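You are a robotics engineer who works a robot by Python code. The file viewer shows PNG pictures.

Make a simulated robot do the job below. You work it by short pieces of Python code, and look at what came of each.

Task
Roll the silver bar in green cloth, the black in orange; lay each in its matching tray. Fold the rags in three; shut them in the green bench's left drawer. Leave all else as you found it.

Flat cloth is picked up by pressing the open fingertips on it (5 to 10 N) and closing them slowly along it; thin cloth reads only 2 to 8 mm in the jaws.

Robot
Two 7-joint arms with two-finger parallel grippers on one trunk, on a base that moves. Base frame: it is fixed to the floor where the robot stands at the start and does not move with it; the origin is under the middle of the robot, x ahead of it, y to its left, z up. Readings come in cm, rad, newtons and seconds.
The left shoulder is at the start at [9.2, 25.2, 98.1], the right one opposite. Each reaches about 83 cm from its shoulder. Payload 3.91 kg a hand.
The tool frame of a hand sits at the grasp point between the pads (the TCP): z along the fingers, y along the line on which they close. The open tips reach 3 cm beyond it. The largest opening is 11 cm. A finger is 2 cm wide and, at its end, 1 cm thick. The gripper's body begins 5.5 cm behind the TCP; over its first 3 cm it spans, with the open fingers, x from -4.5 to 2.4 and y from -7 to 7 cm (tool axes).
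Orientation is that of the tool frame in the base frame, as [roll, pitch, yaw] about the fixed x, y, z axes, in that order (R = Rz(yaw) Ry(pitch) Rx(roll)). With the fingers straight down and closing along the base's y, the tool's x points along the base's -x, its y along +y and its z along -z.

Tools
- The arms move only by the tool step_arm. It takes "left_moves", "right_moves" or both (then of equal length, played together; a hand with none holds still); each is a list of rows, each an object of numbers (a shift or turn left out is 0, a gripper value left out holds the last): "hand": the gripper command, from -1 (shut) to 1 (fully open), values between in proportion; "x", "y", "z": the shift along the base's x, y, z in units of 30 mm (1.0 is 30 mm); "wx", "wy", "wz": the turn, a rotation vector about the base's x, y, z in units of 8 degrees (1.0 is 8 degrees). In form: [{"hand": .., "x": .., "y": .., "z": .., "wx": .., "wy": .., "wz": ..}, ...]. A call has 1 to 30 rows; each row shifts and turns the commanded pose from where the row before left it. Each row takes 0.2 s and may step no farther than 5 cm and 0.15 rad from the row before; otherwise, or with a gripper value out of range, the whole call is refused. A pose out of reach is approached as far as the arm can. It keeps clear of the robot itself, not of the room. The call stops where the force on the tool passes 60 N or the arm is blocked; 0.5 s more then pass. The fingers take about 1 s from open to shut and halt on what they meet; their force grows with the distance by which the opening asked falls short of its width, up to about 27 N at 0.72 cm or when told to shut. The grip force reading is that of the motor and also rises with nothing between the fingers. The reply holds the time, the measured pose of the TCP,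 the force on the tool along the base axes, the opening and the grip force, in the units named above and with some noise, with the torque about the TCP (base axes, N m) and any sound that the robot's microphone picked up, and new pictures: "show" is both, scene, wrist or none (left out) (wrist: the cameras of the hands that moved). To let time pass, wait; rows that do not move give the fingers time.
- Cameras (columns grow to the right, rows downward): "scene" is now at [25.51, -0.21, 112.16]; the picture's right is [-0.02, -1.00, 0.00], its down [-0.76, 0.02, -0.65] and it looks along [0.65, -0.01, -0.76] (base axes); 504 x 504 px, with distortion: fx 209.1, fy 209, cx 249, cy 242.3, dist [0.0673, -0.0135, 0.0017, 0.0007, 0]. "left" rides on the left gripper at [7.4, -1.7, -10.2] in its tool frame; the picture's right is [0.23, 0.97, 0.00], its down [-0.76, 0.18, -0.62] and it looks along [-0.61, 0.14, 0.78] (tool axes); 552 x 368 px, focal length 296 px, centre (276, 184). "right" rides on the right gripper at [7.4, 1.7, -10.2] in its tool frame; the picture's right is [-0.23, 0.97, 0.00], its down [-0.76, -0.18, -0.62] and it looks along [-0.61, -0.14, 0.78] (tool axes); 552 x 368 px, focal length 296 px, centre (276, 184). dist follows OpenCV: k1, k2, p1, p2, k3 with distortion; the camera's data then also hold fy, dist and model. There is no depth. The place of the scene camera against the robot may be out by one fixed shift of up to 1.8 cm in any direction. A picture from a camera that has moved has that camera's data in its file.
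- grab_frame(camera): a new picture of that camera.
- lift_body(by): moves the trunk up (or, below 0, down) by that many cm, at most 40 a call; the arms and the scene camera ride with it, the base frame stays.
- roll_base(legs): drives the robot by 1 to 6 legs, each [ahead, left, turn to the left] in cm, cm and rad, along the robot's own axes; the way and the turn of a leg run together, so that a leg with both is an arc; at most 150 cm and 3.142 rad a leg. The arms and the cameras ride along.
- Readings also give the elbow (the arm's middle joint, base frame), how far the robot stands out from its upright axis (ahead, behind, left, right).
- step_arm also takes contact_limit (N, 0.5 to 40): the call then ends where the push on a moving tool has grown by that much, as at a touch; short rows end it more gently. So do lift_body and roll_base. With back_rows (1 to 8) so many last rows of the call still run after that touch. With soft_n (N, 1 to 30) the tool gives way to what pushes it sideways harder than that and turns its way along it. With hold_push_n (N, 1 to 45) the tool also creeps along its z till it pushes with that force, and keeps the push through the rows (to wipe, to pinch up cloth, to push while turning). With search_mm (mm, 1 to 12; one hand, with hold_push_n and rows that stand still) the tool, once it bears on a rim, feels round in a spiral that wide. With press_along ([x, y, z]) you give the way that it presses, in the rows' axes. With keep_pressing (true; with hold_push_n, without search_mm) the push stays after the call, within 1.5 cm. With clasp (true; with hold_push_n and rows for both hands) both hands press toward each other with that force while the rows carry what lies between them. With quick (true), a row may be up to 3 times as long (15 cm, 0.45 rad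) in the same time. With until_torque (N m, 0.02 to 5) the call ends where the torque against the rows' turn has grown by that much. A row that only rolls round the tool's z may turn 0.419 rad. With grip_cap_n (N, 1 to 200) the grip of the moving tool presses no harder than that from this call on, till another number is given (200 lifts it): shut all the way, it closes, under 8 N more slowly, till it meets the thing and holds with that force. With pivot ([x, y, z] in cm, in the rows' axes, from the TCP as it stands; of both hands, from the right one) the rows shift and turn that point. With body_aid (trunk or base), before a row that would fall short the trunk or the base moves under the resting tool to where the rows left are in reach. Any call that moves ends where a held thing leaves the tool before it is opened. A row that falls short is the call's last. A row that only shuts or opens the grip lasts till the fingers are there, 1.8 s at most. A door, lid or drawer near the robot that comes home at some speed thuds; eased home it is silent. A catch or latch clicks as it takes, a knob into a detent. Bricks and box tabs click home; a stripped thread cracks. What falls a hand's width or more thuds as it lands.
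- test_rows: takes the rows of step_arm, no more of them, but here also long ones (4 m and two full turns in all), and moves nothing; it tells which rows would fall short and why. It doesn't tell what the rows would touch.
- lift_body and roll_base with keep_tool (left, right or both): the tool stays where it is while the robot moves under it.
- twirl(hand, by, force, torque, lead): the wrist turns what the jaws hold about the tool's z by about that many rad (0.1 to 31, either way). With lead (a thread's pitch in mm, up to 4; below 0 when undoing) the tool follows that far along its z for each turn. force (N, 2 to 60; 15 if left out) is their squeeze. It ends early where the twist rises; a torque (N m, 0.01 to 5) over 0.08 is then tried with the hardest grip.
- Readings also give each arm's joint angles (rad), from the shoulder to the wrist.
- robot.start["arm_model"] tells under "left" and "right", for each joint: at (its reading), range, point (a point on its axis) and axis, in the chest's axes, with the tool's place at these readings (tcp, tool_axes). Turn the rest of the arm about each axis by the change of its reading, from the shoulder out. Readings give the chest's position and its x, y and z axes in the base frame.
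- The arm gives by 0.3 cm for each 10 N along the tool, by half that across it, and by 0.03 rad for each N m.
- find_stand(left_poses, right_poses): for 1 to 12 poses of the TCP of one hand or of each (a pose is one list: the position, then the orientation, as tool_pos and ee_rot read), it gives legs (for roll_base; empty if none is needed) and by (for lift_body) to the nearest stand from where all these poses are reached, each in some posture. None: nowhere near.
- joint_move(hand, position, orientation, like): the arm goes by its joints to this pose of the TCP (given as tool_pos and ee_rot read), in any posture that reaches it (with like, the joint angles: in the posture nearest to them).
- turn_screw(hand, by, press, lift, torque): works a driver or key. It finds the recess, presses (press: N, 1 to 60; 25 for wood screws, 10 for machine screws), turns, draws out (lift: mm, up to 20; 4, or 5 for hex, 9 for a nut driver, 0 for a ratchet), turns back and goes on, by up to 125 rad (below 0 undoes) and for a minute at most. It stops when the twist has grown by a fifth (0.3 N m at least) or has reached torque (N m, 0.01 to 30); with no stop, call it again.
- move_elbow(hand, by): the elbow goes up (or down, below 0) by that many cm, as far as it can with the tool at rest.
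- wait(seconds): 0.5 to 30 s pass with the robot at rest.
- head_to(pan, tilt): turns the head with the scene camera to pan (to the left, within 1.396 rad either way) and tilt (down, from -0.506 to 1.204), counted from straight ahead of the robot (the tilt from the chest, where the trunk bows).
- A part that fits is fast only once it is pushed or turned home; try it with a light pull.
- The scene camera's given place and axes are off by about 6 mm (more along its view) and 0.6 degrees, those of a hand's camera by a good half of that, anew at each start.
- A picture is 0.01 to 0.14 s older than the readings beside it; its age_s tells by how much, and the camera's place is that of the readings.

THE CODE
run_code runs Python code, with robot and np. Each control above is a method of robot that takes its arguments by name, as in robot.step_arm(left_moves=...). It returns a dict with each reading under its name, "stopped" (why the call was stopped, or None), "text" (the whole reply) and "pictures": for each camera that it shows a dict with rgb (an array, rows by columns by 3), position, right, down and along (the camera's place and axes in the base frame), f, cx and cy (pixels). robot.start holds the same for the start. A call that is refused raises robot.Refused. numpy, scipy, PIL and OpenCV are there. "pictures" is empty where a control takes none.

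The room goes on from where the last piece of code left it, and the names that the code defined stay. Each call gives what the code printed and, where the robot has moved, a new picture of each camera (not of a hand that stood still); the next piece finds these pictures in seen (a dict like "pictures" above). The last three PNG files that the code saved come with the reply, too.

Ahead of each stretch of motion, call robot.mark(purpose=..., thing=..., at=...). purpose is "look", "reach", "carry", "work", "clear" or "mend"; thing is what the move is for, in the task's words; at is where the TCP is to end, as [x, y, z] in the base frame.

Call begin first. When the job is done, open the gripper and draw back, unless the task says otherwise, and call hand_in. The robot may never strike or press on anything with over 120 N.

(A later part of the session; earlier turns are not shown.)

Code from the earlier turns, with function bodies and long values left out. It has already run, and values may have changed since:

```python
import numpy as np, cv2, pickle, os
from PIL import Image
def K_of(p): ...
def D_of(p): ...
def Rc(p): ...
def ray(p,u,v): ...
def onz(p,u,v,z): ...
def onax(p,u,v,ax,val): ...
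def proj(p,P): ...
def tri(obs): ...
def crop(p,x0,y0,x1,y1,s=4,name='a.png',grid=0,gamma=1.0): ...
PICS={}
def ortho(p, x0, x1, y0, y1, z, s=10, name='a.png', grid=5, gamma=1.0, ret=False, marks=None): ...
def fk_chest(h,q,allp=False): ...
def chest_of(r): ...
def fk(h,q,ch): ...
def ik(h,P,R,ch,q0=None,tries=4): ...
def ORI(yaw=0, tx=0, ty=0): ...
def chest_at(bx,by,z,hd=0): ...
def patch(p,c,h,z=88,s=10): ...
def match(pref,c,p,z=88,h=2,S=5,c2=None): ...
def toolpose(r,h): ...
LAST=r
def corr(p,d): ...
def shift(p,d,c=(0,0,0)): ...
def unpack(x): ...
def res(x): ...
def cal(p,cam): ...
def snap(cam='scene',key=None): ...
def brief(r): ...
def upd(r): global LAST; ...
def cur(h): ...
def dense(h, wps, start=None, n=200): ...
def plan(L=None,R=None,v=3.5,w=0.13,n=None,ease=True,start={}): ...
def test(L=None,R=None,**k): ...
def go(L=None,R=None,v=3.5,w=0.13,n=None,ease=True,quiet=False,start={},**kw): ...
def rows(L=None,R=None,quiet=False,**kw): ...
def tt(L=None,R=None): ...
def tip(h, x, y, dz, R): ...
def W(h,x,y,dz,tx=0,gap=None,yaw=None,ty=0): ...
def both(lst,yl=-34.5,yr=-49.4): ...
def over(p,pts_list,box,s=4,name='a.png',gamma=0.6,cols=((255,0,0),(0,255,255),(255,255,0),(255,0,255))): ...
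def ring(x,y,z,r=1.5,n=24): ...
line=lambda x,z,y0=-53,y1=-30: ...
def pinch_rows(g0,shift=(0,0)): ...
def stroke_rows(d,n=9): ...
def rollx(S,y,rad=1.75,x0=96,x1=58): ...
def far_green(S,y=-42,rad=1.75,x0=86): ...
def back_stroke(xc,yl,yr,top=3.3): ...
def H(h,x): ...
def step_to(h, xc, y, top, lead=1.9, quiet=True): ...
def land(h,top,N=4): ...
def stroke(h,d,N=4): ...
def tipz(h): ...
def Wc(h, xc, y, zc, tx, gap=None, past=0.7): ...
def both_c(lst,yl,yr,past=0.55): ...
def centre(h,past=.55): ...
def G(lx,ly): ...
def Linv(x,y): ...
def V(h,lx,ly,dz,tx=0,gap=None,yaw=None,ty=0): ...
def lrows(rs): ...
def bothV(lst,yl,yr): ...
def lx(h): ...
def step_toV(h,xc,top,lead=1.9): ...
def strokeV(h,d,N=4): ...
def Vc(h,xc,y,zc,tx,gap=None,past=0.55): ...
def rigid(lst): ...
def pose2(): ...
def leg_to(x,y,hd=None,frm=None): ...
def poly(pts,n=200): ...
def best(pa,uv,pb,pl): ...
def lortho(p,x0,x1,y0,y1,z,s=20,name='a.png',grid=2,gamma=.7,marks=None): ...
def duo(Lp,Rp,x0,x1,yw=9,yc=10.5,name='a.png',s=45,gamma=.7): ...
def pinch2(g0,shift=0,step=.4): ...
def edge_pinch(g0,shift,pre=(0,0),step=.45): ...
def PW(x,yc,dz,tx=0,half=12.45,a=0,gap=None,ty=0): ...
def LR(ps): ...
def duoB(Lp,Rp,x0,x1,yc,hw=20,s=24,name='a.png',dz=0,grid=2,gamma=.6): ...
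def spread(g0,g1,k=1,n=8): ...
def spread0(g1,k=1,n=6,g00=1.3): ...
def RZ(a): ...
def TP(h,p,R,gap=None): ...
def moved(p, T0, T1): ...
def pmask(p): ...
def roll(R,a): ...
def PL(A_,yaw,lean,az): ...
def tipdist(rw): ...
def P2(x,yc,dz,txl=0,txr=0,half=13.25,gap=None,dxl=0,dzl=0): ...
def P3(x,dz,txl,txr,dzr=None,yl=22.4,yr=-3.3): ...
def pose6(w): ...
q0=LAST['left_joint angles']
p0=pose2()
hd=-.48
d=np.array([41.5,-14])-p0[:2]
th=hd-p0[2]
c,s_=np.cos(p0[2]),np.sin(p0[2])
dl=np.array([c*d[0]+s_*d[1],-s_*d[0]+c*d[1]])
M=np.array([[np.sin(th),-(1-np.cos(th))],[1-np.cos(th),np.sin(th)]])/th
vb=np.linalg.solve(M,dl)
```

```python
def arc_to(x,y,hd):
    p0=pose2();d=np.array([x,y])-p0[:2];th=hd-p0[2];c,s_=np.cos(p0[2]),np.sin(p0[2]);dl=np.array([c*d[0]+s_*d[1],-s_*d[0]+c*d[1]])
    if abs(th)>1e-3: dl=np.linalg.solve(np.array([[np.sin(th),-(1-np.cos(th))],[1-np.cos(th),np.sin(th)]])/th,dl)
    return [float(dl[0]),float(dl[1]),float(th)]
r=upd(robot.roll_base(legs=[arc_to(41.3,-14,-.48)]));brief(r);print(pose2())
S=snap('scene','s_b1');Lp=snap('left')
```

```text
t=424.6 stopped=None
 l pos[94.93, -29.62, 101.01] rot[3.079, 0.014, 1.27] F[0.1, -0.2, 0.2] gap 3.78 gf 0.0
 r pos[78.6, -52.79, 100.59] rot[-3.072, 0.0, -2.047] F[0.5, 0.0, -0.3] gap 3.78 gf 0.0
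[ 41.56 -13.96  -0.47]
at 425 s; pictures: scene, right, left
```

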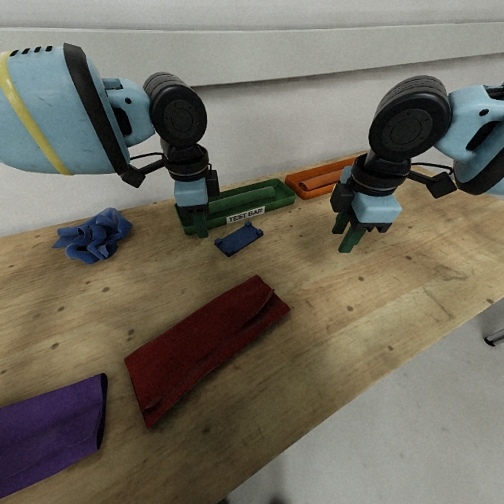

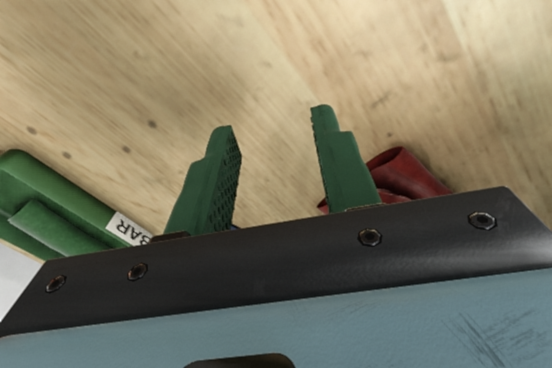

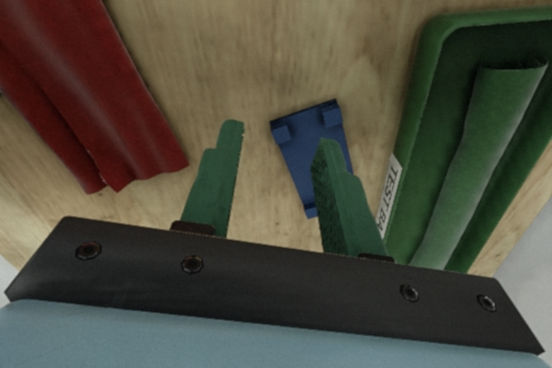

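```python
Lw=[W('left',105,-12,14,4,3.8,-65),W('left',116.5,1,11,3,3.8,-22)]
if 'every row' in tt(Lw):
    go(Lw,v=3.6,w=.14)
    Lp=snap('left','l_b2');S=snap('scene','s_b2')
    ortho(Lp,104,130,-18,10,86.3,34,'a.png',1,.6)
```

```text
11 rows: every row is in reach
t=427.7 stopped=None
 l pos[116.3, 1.06, 100.26] rot[3.122, 0.05, 2.756] F[-0.1, -0.3, 0.1] gap 3.78 gf 0.1
 r pos[78.58, -52.76, 100.63] rot[-3.07, 0.0, -2.047] F[0.5, 0.3, -0.2] gap 3.78 gf 0.1
  left joints allow a turn about the tool's z of: [3.142, -2.618]
at 428 s; pictures: scene, left, a.png
```

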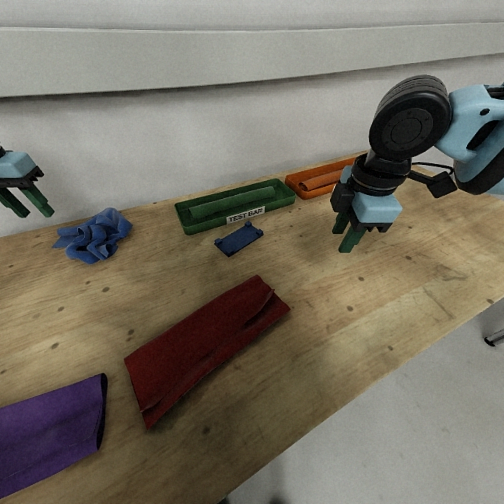

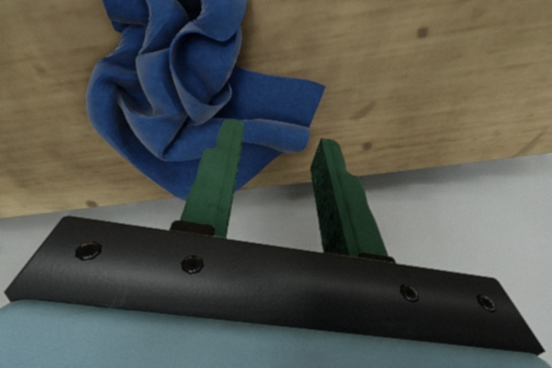

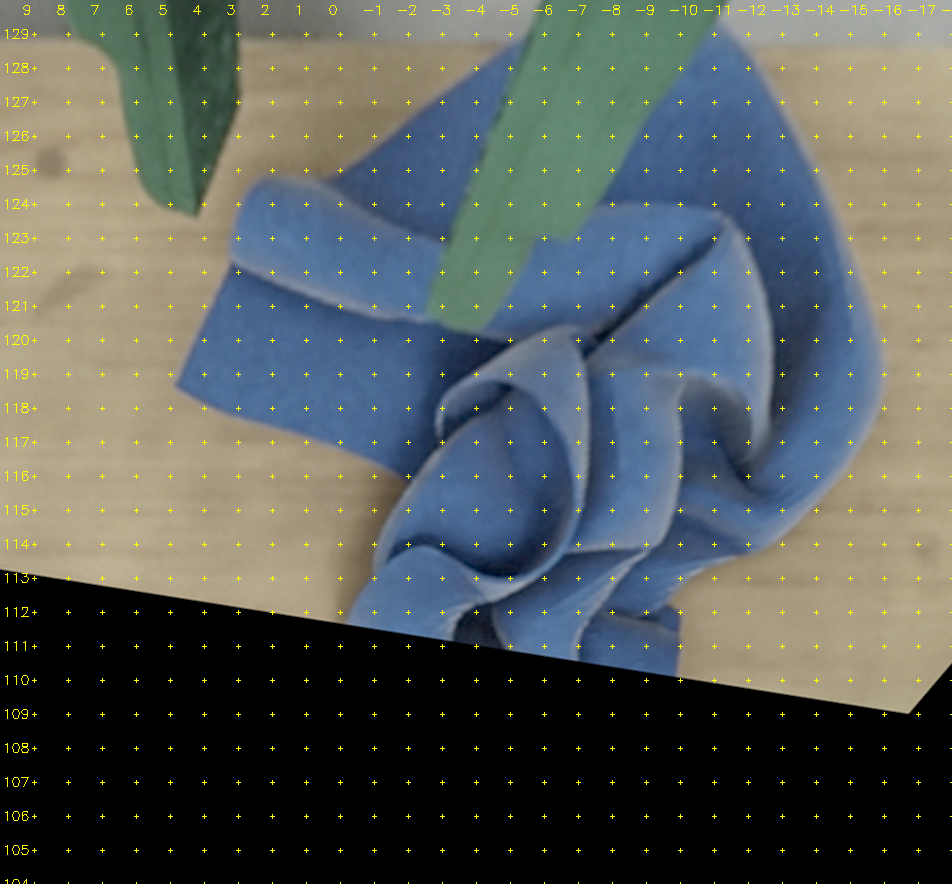

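```python
FR=dict(o=np.array([118.65,4.8]),a=67.5)   # local x points out over the short edge
Lw=[V('left',-2.3,-1.4,4.5,0,4.0),V('left',-2.5,-1.9,.6,0,4.0)]
if 'every row' in tt(Lw):
    robot.mark(purpose='reach',thing='blue rag: corner',at=[float(v) for v in Lw[-1][0]])
    go(Lw,v=2.2,quiet=True)
    Lp0=snap('left')
    r=rows(L=lrows(edge_pinch(4.0,-.6)),hold_push_n=8)
    Lp=snap('left')
    Image.fromarray(np.hstack([lortho(Lp0,-8,4,-9,3,86.3,45,None,1,.55),lortho(Lp,-8,4,-9,3,86.3,45,None,1,.55)])).save('a.png')
```

```text
3 rows: every row is in reach
t=432.6 stopped=None
 l pos[119.25, 1.25, 89.37] rot[-3.14, 0.0, 2.756] F[-0.8, 2.7, 9.0] gap 0.30 gf 4.2
 r pos[78.53, -52.73, 100.63] rot[-3.07, 0.001, -2.047] F[0.6, 0.3, 0.0] gap 3.78 gf 0.1
  left joints allow a turn about the tool's z of: [2.967, -2.967]
at 433 s; pictures: scene, left, a.png
```

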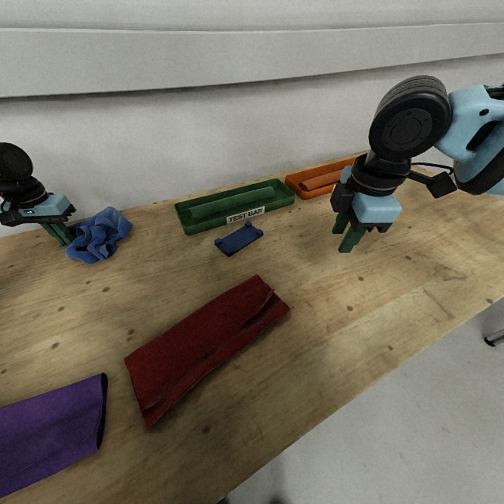

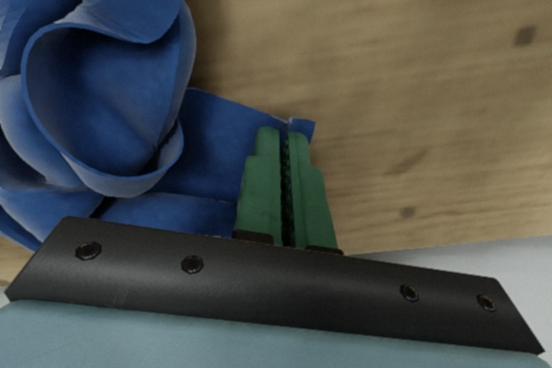

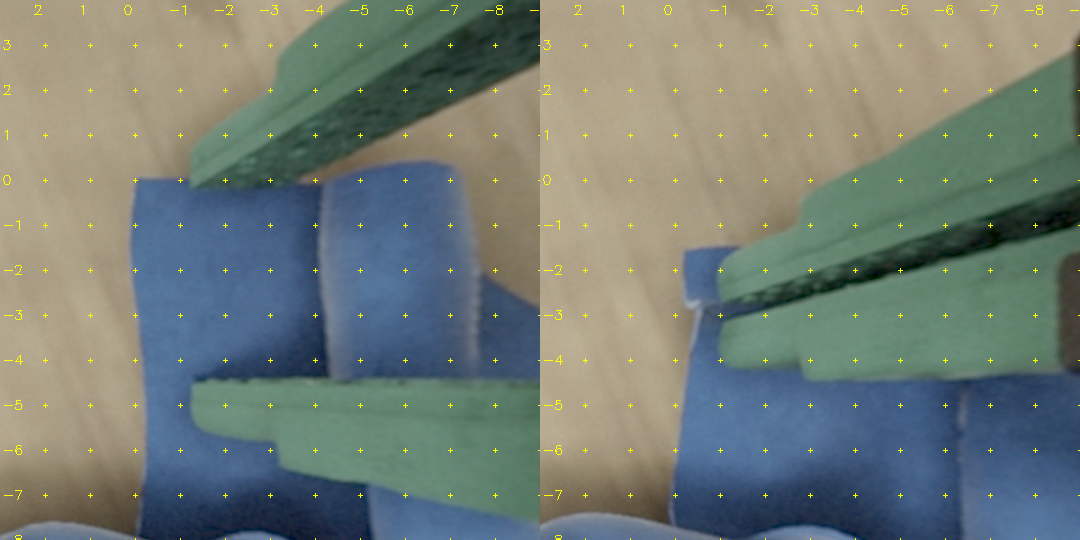

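```python
robot.mark(purpose='carry',thing='blue rag: lift it to hang open',at=[100,-8,134])
go([V('left',-3.1,-1.9,1.5,0,0),V('left',-4.5,-1,9,0,0)],v=1.8)
Lp=snap('left');S=snap('scene')
```

```text
t=434.6 stopped=None
 l pos[117.79, 0.31, 97.88] rot[-3.142, 0.0, 2.745] F[-0.1, 0.0, -0.2] gap 0.30 gf 3.9
 r pos[78.59, -52.75, 100.59] rot[-3.07, 0.0, -2.047] F[0.5, 0.1, -0.1] gap 3.78 gf 0.1
  left joints allow a turn about the tool's z of: [3.142, -2.793]
at 435 s; pictures: scene, left
```

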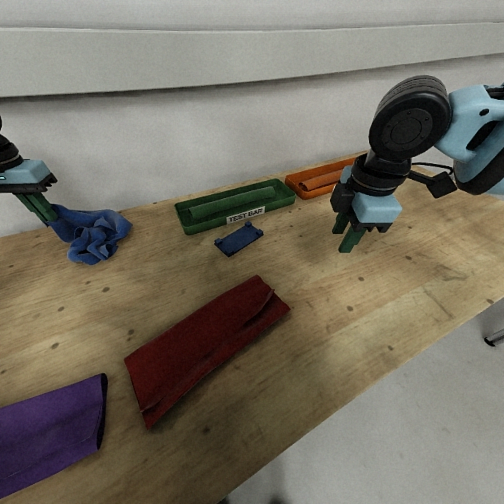

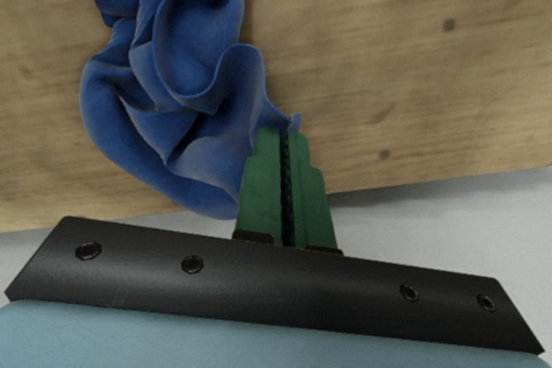

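```python
def BR(p):  # base-relative point -> floor frame
    b=pose2();return np.r_[b[:2],0]+RZ(np.degrees(b[2]))@np.array(p,float)
hdg=np.degrees(pose2()[2])
Lw=[PL((113,-2,110),-35,8,15),PL((105,-9,127),-55,22,5),PL((99,-18,133),-66,28,3),PL(BR((53,9,133)),-45+hdg,30,30+hdg)]
Rw=[TP('right',BR((48,-17,100)),RZ(hdg-3)@ORI(90,3,18),4),TP('right',BR((45,-15,103)),RZ(hdg-9)@ORI(90,2,40),4.2),TP('right',BR((42.5,-12,106)),RZ(hdg-14)@ORI(90,1,58),4.2),TP('right',BR((41,-8,107.5)),RZ(hdg-18)@ORI(90,0,72),4.2)]
if 'every row' in tt(Lw,Rw):
    go(Lw,Rw,v=3.0)
    upd(robot.wait(seconds=1.0))
    S=snap('scene','s_b3');Rp=snap('right','r_b3');Lp=snap('left','l_b3')
    crop(S,100,60,340,300,4,'a.png',10,.6);crop(Rp,140,0,370,220,5,'b.png',10,.45)
```

```text
14 rows: every row is in reach
t=439.6 stopped=None
 l pos[91.34, -30.1, 135.53] rot[2.632, 0.131, 1.854] F[-0.1, 0.1, -0.1] gap 0.30 gf 3.6
 r pos[72.42, -41.68, 108.47] rot[-3.138, 1.26, -2.349] F[0.5, 0.4, -0.6] gap 4.08 gf 0.1
  left joints allow a turn about the tool's z of: [2.967, -2.793]
  right joints allow a turn about the tool's z of: [4.189, -2.793]
at 441 s; pictures: scene, right, left, a.png, b.png
```

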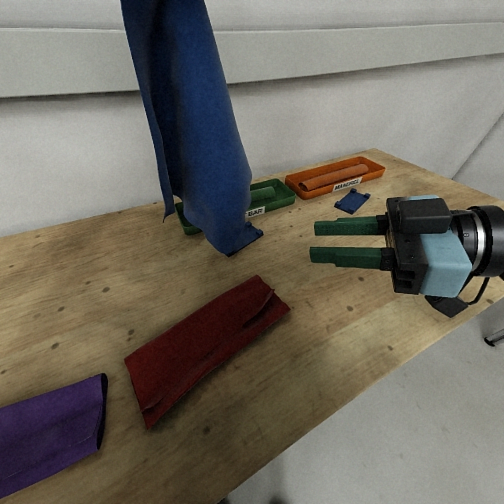

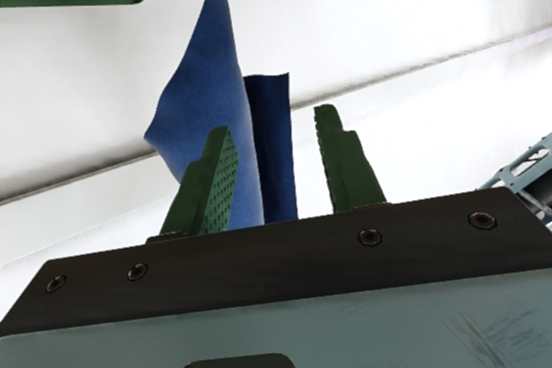

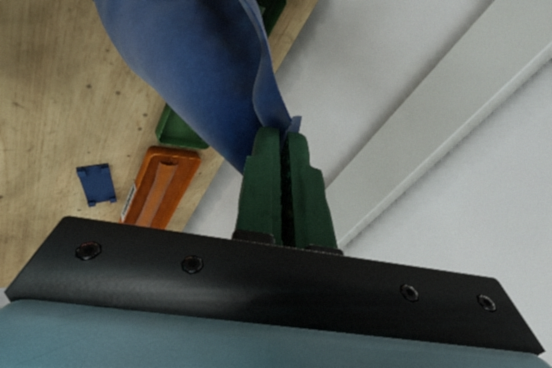

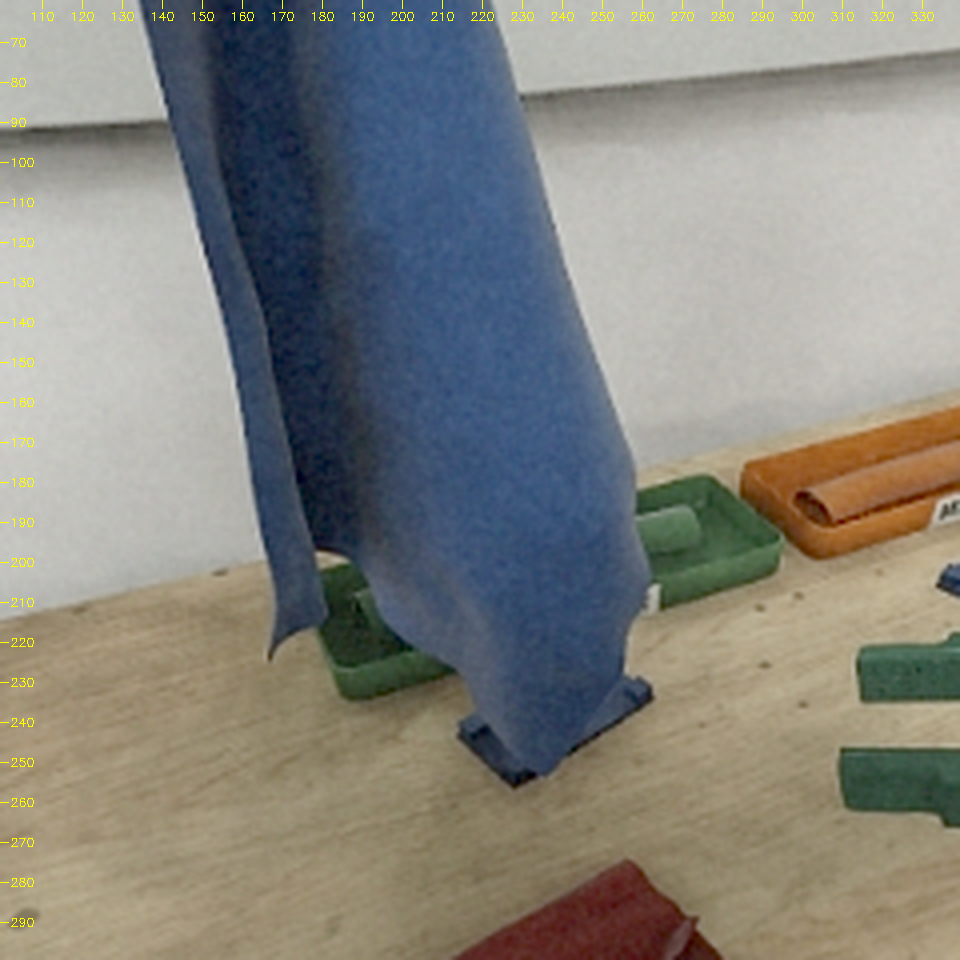

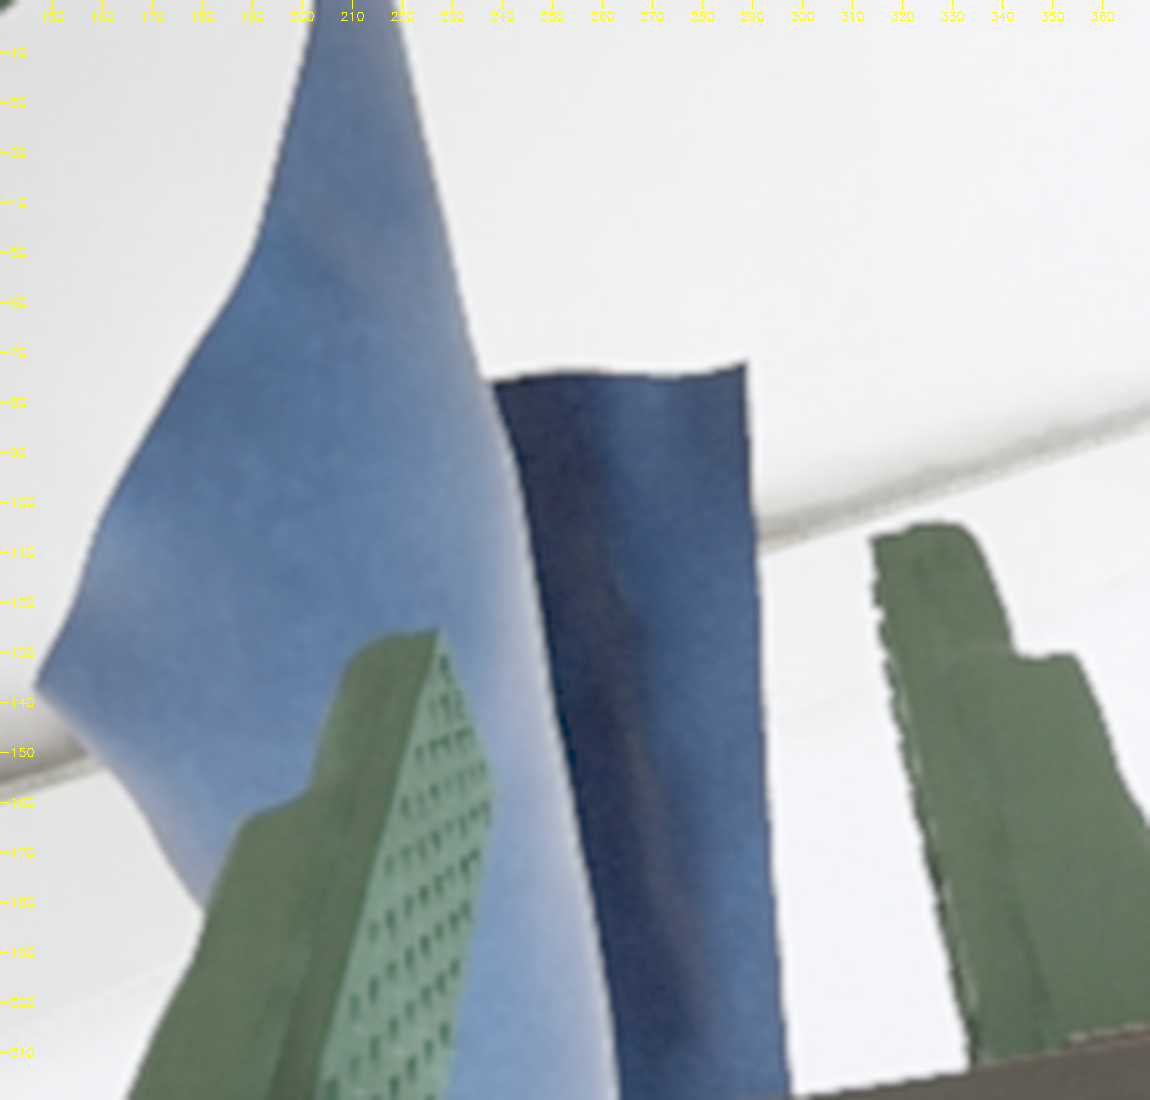

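```python
def toB(X): b=pose2();return (RZ(-np.degrees(b[2]))@(np.array(X)-np.r_[b[:2],0])).round(1)
S=snap('scene');Rp=snap('right')
crop(S,140,150,290,270,7,'a.png',5,.6);crop(Rp,130,30,320,200,6,'b.png',10,.45)
for a,b in(((167,224.5),(289,72)),((181,213),(268,74.5)),((181,213),(258,74)),((174,217),(278,74.5)),((258,178),(147,137)),((261,207),(160,105))):
    X,e=tri([(S,*a),(Rp,*b)]);print(a,b,X.round(1),toB(X),e)
```

```text
(167, 224.5) (289, 72) [ 89.9 -23.3 105. ] [ 47.3  13.5 105. ] [array([-0.1,  0.2]), array([-0.2,  0.3])]
(181, 213) (268, 74.5) [ 91.2 -25.8 105. ] [ 49.6  11.9 105. ] [array([-0.7,  2.7]), array([-2.2,  3.7])]
(181, 213) (258, 74) [ 92.4 -26.1 104.5] [ 50.8  12.2 104.5] [array([-0.3,  1. ]), array([-0.9,  1.4])]
(174, 217) (278, 74.5) [ 90.7 -24.6 105.1] [ 48.6  12.8 105.1] [array([-0.5,  1.8]), array([-1.5,  2.3])]
(258, 178) (147, 137) [ 91.7 -41.  107.8] [ 56.9  -1.4 107.8] [array([-1. ,  1.8]), array([-1.5,  3.7])]
(261, 207) (160, 105) [ 87.6 -39.9 104.9] [ 52.8  -2.2 104.9] [array([ 0.7, -1.2]), array([ 1.3, -2.8])]
at 445 s; pictures: a.png, b.png
```

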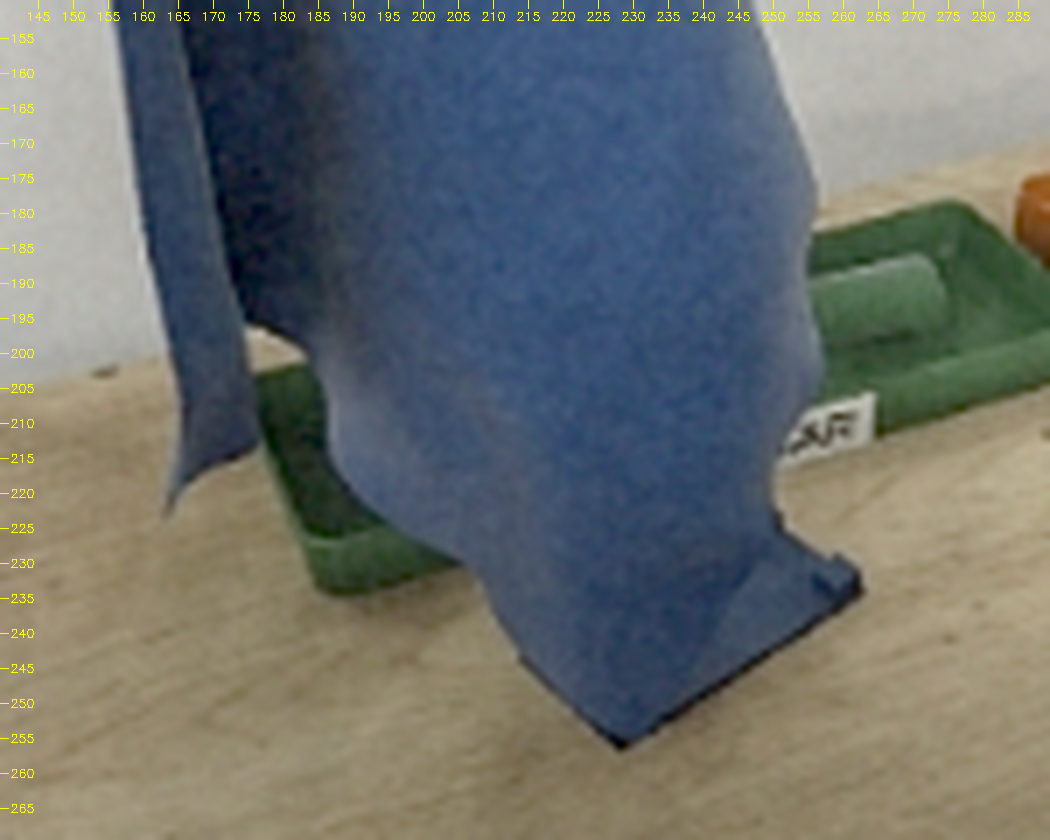

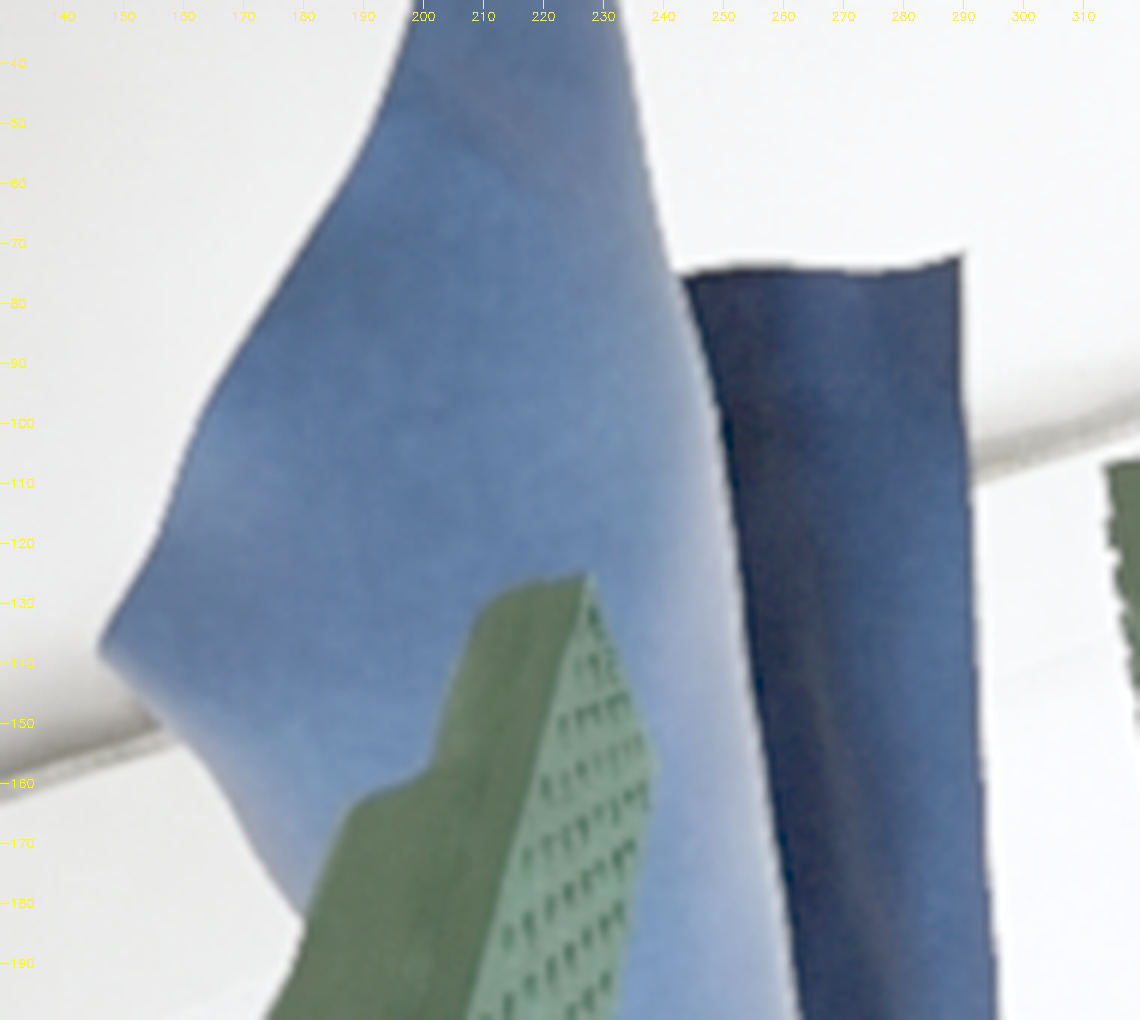

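```python
for lean,az in((24,55),(24,40),(28,30)):
    Lw=[PL(BR((54,8,133)),15+hdg,lean,az+hdg)]
    Rw=[TP('right',BR((40,-7,107)),RZ(hdg-28)@ORI(90,0,76),4.2)]
    if 'every row' in tt(Lw,Rw):
        robot.mark(purpose='reach',thing='blue rag: second corner',at=[float(v) for v in BR((46,4,107))])
        go(Lw,Rw,w=.11);break
upd(robot.wait(seconds=1.0))
S=snap('scene','s_b4');Rp=snap('right','r_b4');Lp=snap('left','l_b4')
crop(S,120,100,320,290,5,'a.png',5,.6);crop(Rp,140,0,370,220,5,'b.png',10,.45)
```

```text
8 rows: left hand would fall short: row 5, 6, 7, 8 (row 5: the arm would meet the robot's body; short by 0.1 cm and 0.052 rad; the last pose is in reach with the trunk moved by 5.0 cm; with body_aid the robot looks for a place from which the rows are in reach)
right hand would fall short: row 6 (row 6: joint 4 at its end (1 is at the shoulder); short by 0.3 cm and 0.017 rad; the last pose is in reach with the trunk moved by 5.0 cm; with body_aid the robot looks for a place from which the rows are in reach)
8 rows: right hand would fall short: row 6 (row 6: joint 4 at its end (1 is at the shoulder); short by 0.3 cm and 0.017 rad; the last pose is in reach with the trunk moved by 5.0 cm; with body_aid the robot looks for a place from which the rows are in reach)
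8 rows: right hand would fall short: row 6 (row 6: joint 4 at its end (1 is at the shoulder); short by 0.3 cm and 0.017 rad; the last pose is in reach with the trunk moved by 5.0 cm; with body_aid the robot looks for a place from which the rows are in reach)
at 448 s; pictures: scene, a.png, b.png
```

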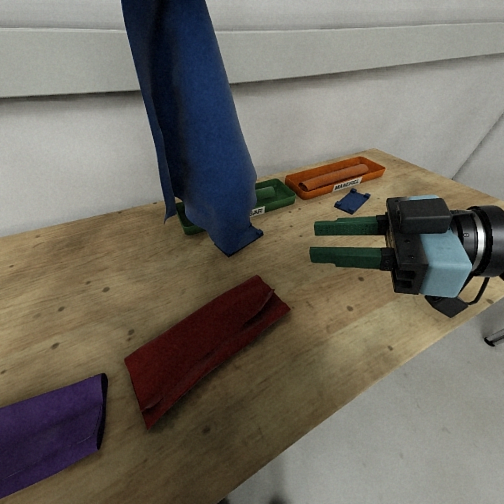

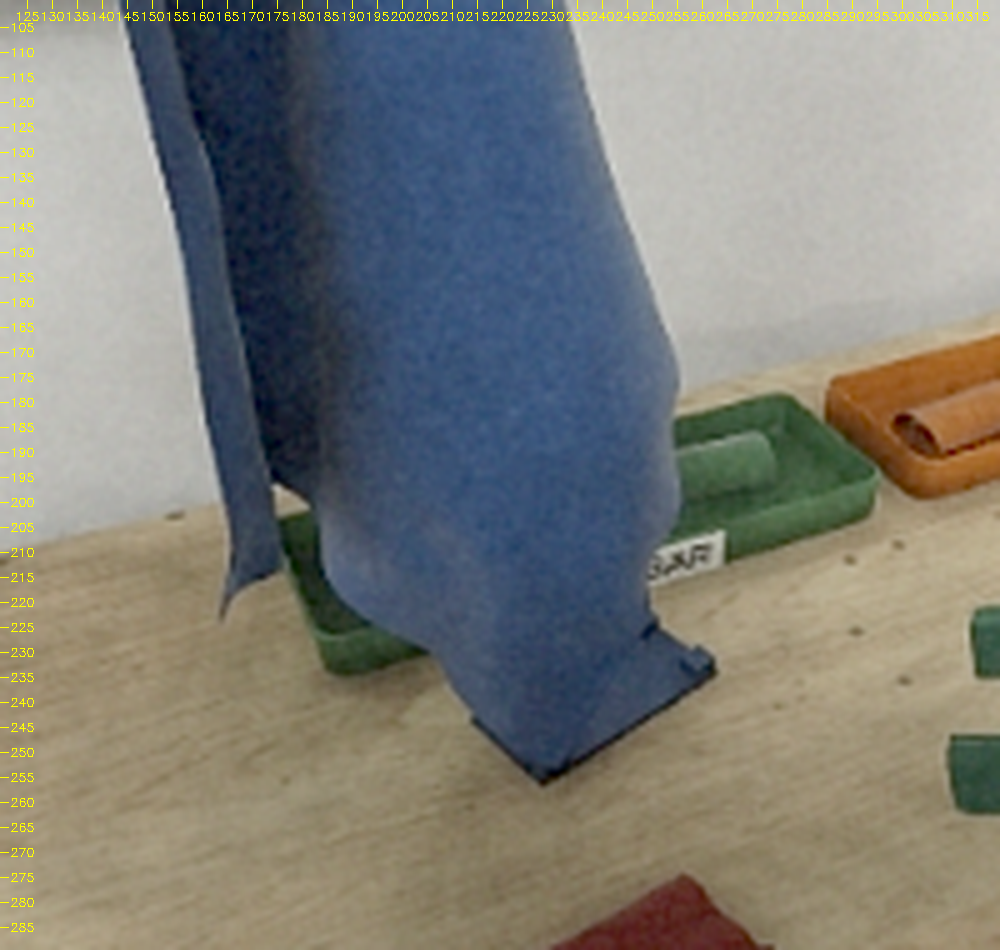

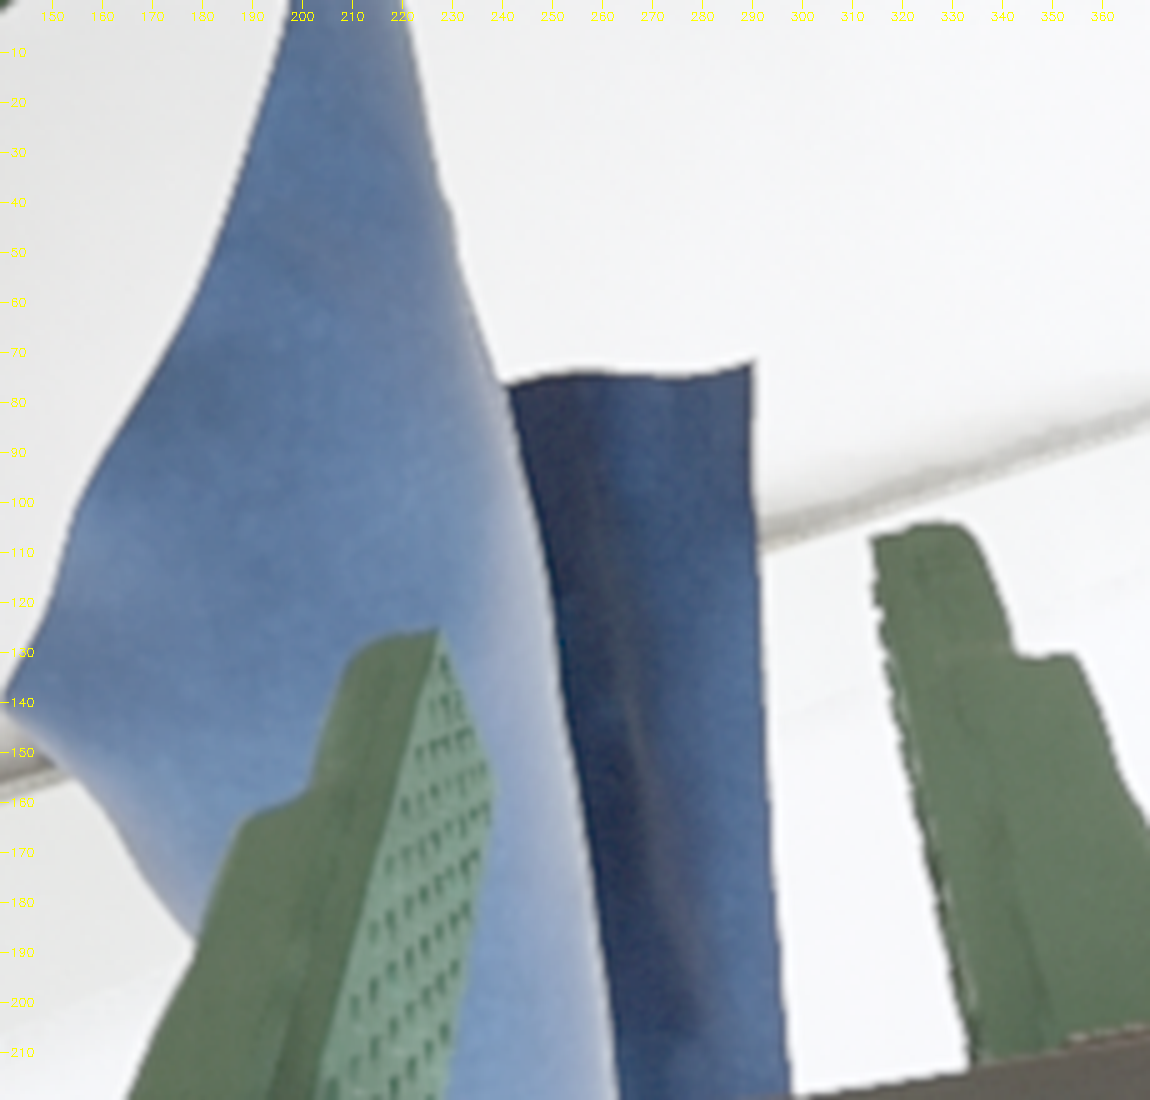

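```python
Lw=[PL(BR((54,8,133)),15+hdg,24,40+hdg)]
Rw=[TP('right',BR((43,-6,107)),RZ(hdg-22)@ORI(90,0,75),4.2)]
if 'every row' in tt(Lw,Rw):
    robot.mark(purpose='reach',thing='blue rag: second corner',at=[float(v) for v in BR((46,4,107))])
    go(Lw,Rw,w=.11)
    upd(robot.wait(seconds=1.0))
    S=snap('scene','s_b4');Rp=snap('right','r_b4');Lp=snap('left','l_b4')
    crop(S,120,100,320,290,5,'a.png',10,.6);crop(Rp,140,0,370,220,5,'b.png',10,.45)
```

```text
8 rows: every row is in reach
t=451.7 stopped=None
 l pos[92.18, -31.66, 135.72] rot[2.955, 0.37, 2.895] F[0.0, -0.1, -0.2] gap 0.30 gf 4.4
 r pos[75.14, -40.73, 107.8] rot[-3.138, 1.307, -2.419] F[0.6, 0.3, -0.7] gap 4.08 gf 0.0
  left joints allow a turn about the tool's z of: [3.84, -1.396]
  right joints allow a turn about the tool's z of: [2.793, -5.934]
at 453 s; pictures: scene, right, left, a.png, b.png
```

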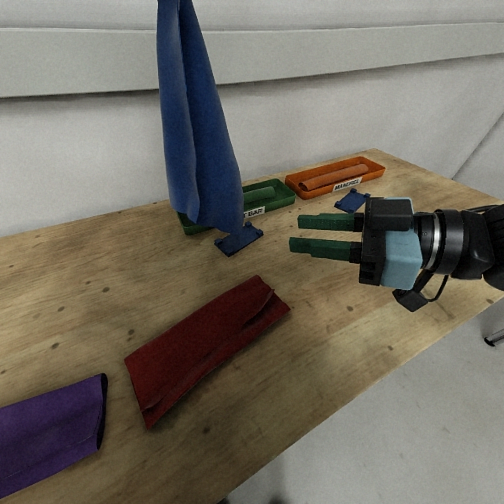

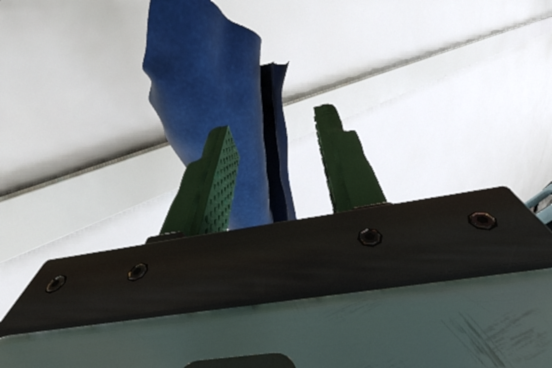

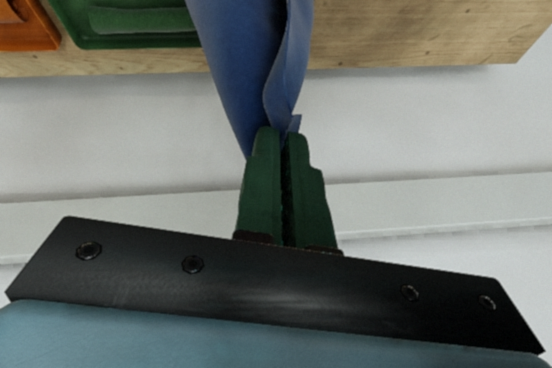

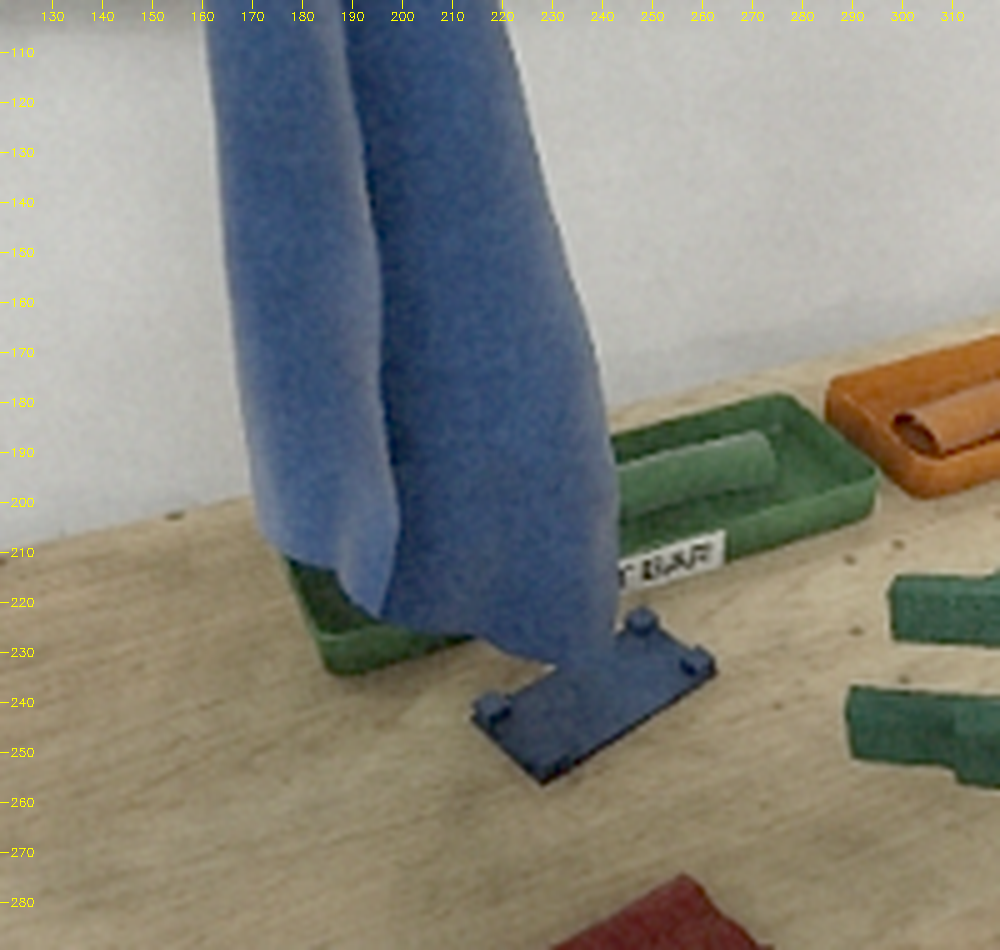

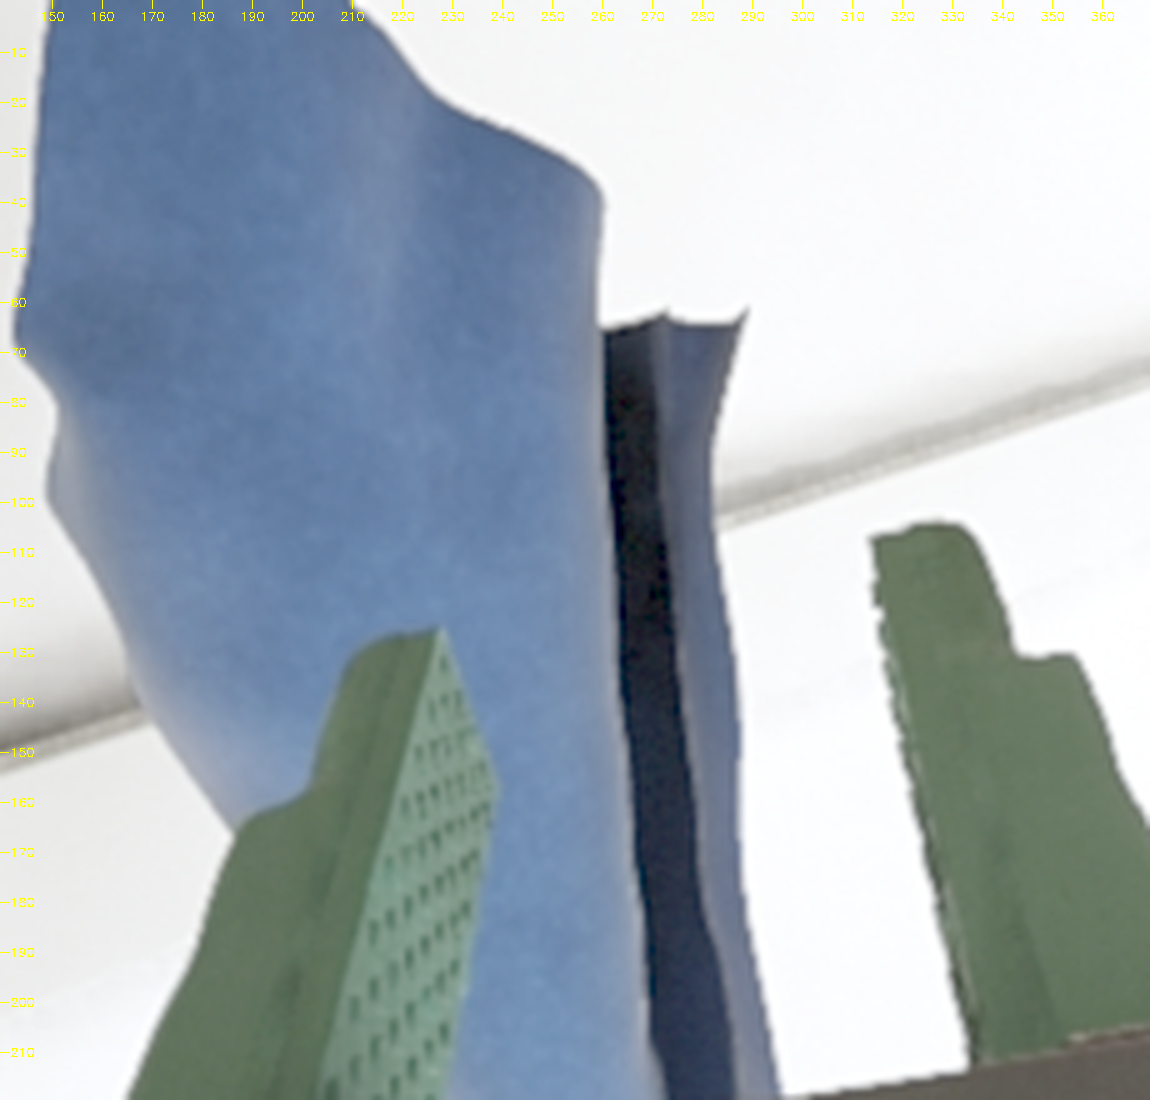

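```python
for a,b in(((195.5,223),(289.5,61)),((186.5,213.5),(273,61.5)),((199.5,203),(282,90)),((196,175),(287,140)),((173,209),(268,64))):
    X,e=tri([(S,*a),(Rp,*b)]);print(a,b,X.round(1),toB(X),e)
S=snap('scene');Rp=snap('right')
crop(S,150,150,260,250,8,'a.png',5,.6);crop(Rp,220,20,340,160,6,'b.png',10,.45)
```

```text
(195.5, 223) (289.5, 61) [ 88.7 -27.6 104.3] [ 48.2   9.2 104.3] [array([-0.3,  1. ]), array([-1. ,  1.6])]
(186.5, 213.5) (273, 61.5) [ 92.2 -26.9 104.1] [ 51.   11.4 104.1] [array([-0.4,  1.2]), array([-1.2,  1.9])]
(199.5, 203) (282, 90) [ 89.6 -28.9 107.1] [ 49.6   8.5 107.1] [array([-1.2,  3.2]), array([-3. ,  5.1])]
(196, 175) (287, 140) [ 89.8 -29.3 112. ] [ 49.9   8.2 112. ] [array([-1.1,  2.5]), array([-1.9,  3.4])]
(173, 209) (268, 64) [ 95.1 -25.3 104.1] [ 52.8  14.2 104.1] [array([ 0.1, -0.3]), array([ 0.3, -0.5])]
at 453 s; pictures: a.png, b.png
```

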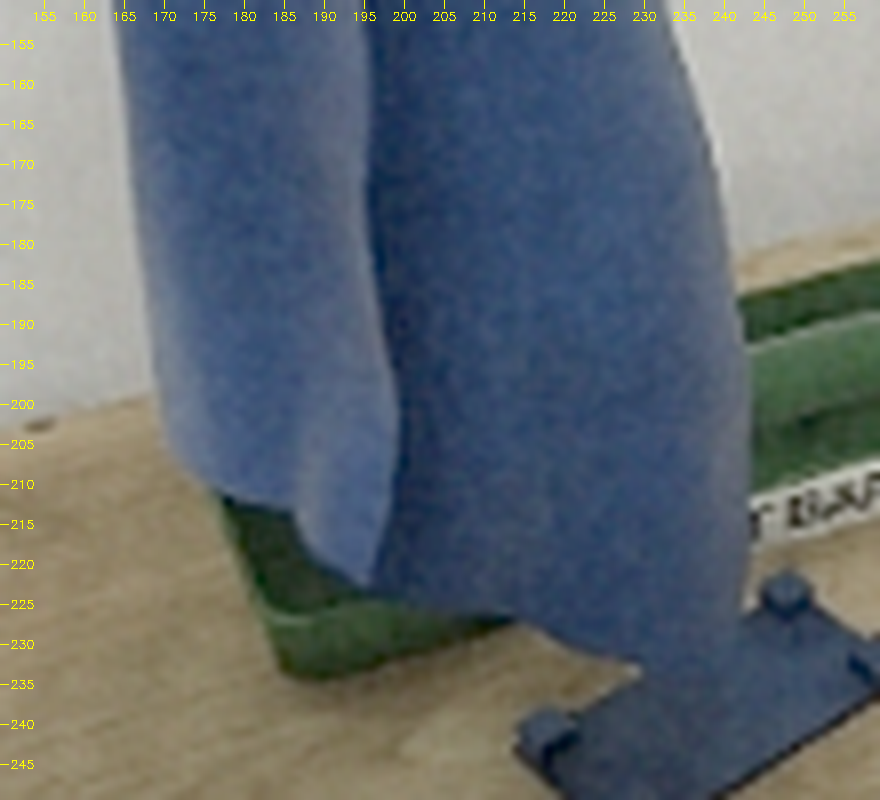

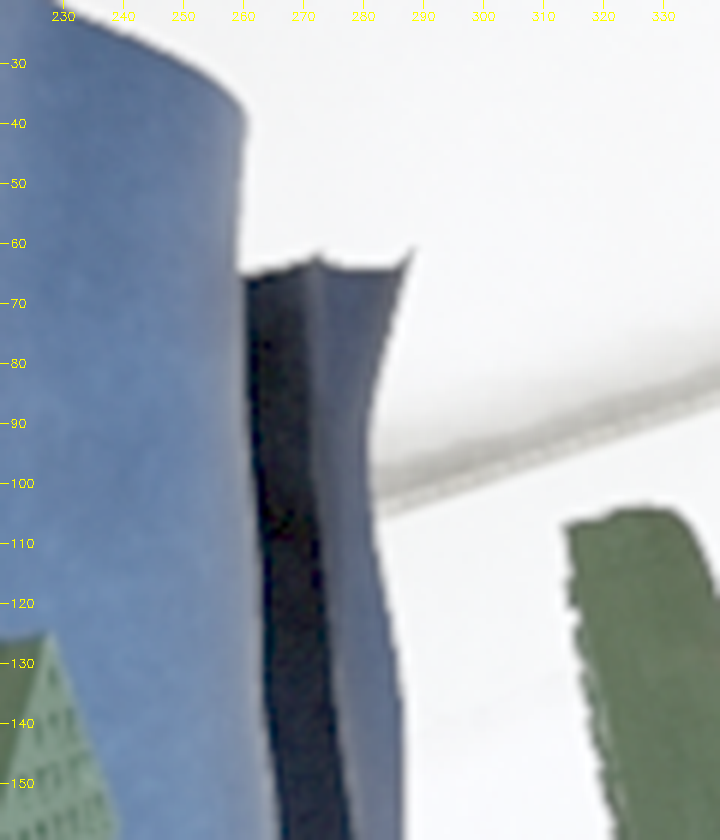

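```python
RD_=RZ(hdg-30)@ORI(90,0,82);tp=BR((49.5,10.9,106.2))
Rw=[TP('right',tp-9.5*RD_[:,2],RD_,3.4),TP('right',tp-4.2*RD_[:,2],RD_,3.0)]
if 'every row' in tt(None,Rw+[TP('right',tp,RD_,3.0)]):
    go(None,Rw,v=2.4)
    S=snap('scene');Rp=snap('right')
    crop(S,150,150,290,270,6,'a.png',10,.6);crop(Rp,170,0,400,220,5,'b.png',10,.45)
    print(proj(S,BR((48.2,9.2,104.3))),proj(Rp,BR((48.2,9.2,104.3))),proj(Rp,BR((49,8.8,106.5))))
```

```text
5 rows: every row is in reach
t=455.2 stopped=None
 l pos[92.15, -31.65, 135.76] rot[2.955, 0.372, 2.894] F[0.0, 0.4, -0.3] gap 0.30 gf 3.8
 r pos[84.68, -30.58, 107.13] rot[3.089, 1.431, -2.621] F[0.5, 0.3, -0.9] gap 3.08 gf 0.0
  right joints allow a turn about the tool's z of: [3.316, -5.76]
[[195.31 224.25]] [[271.69  73.79]] [[265.79 117.52]]
at 455 s; pictures: scene, right, a.png, b.png
```

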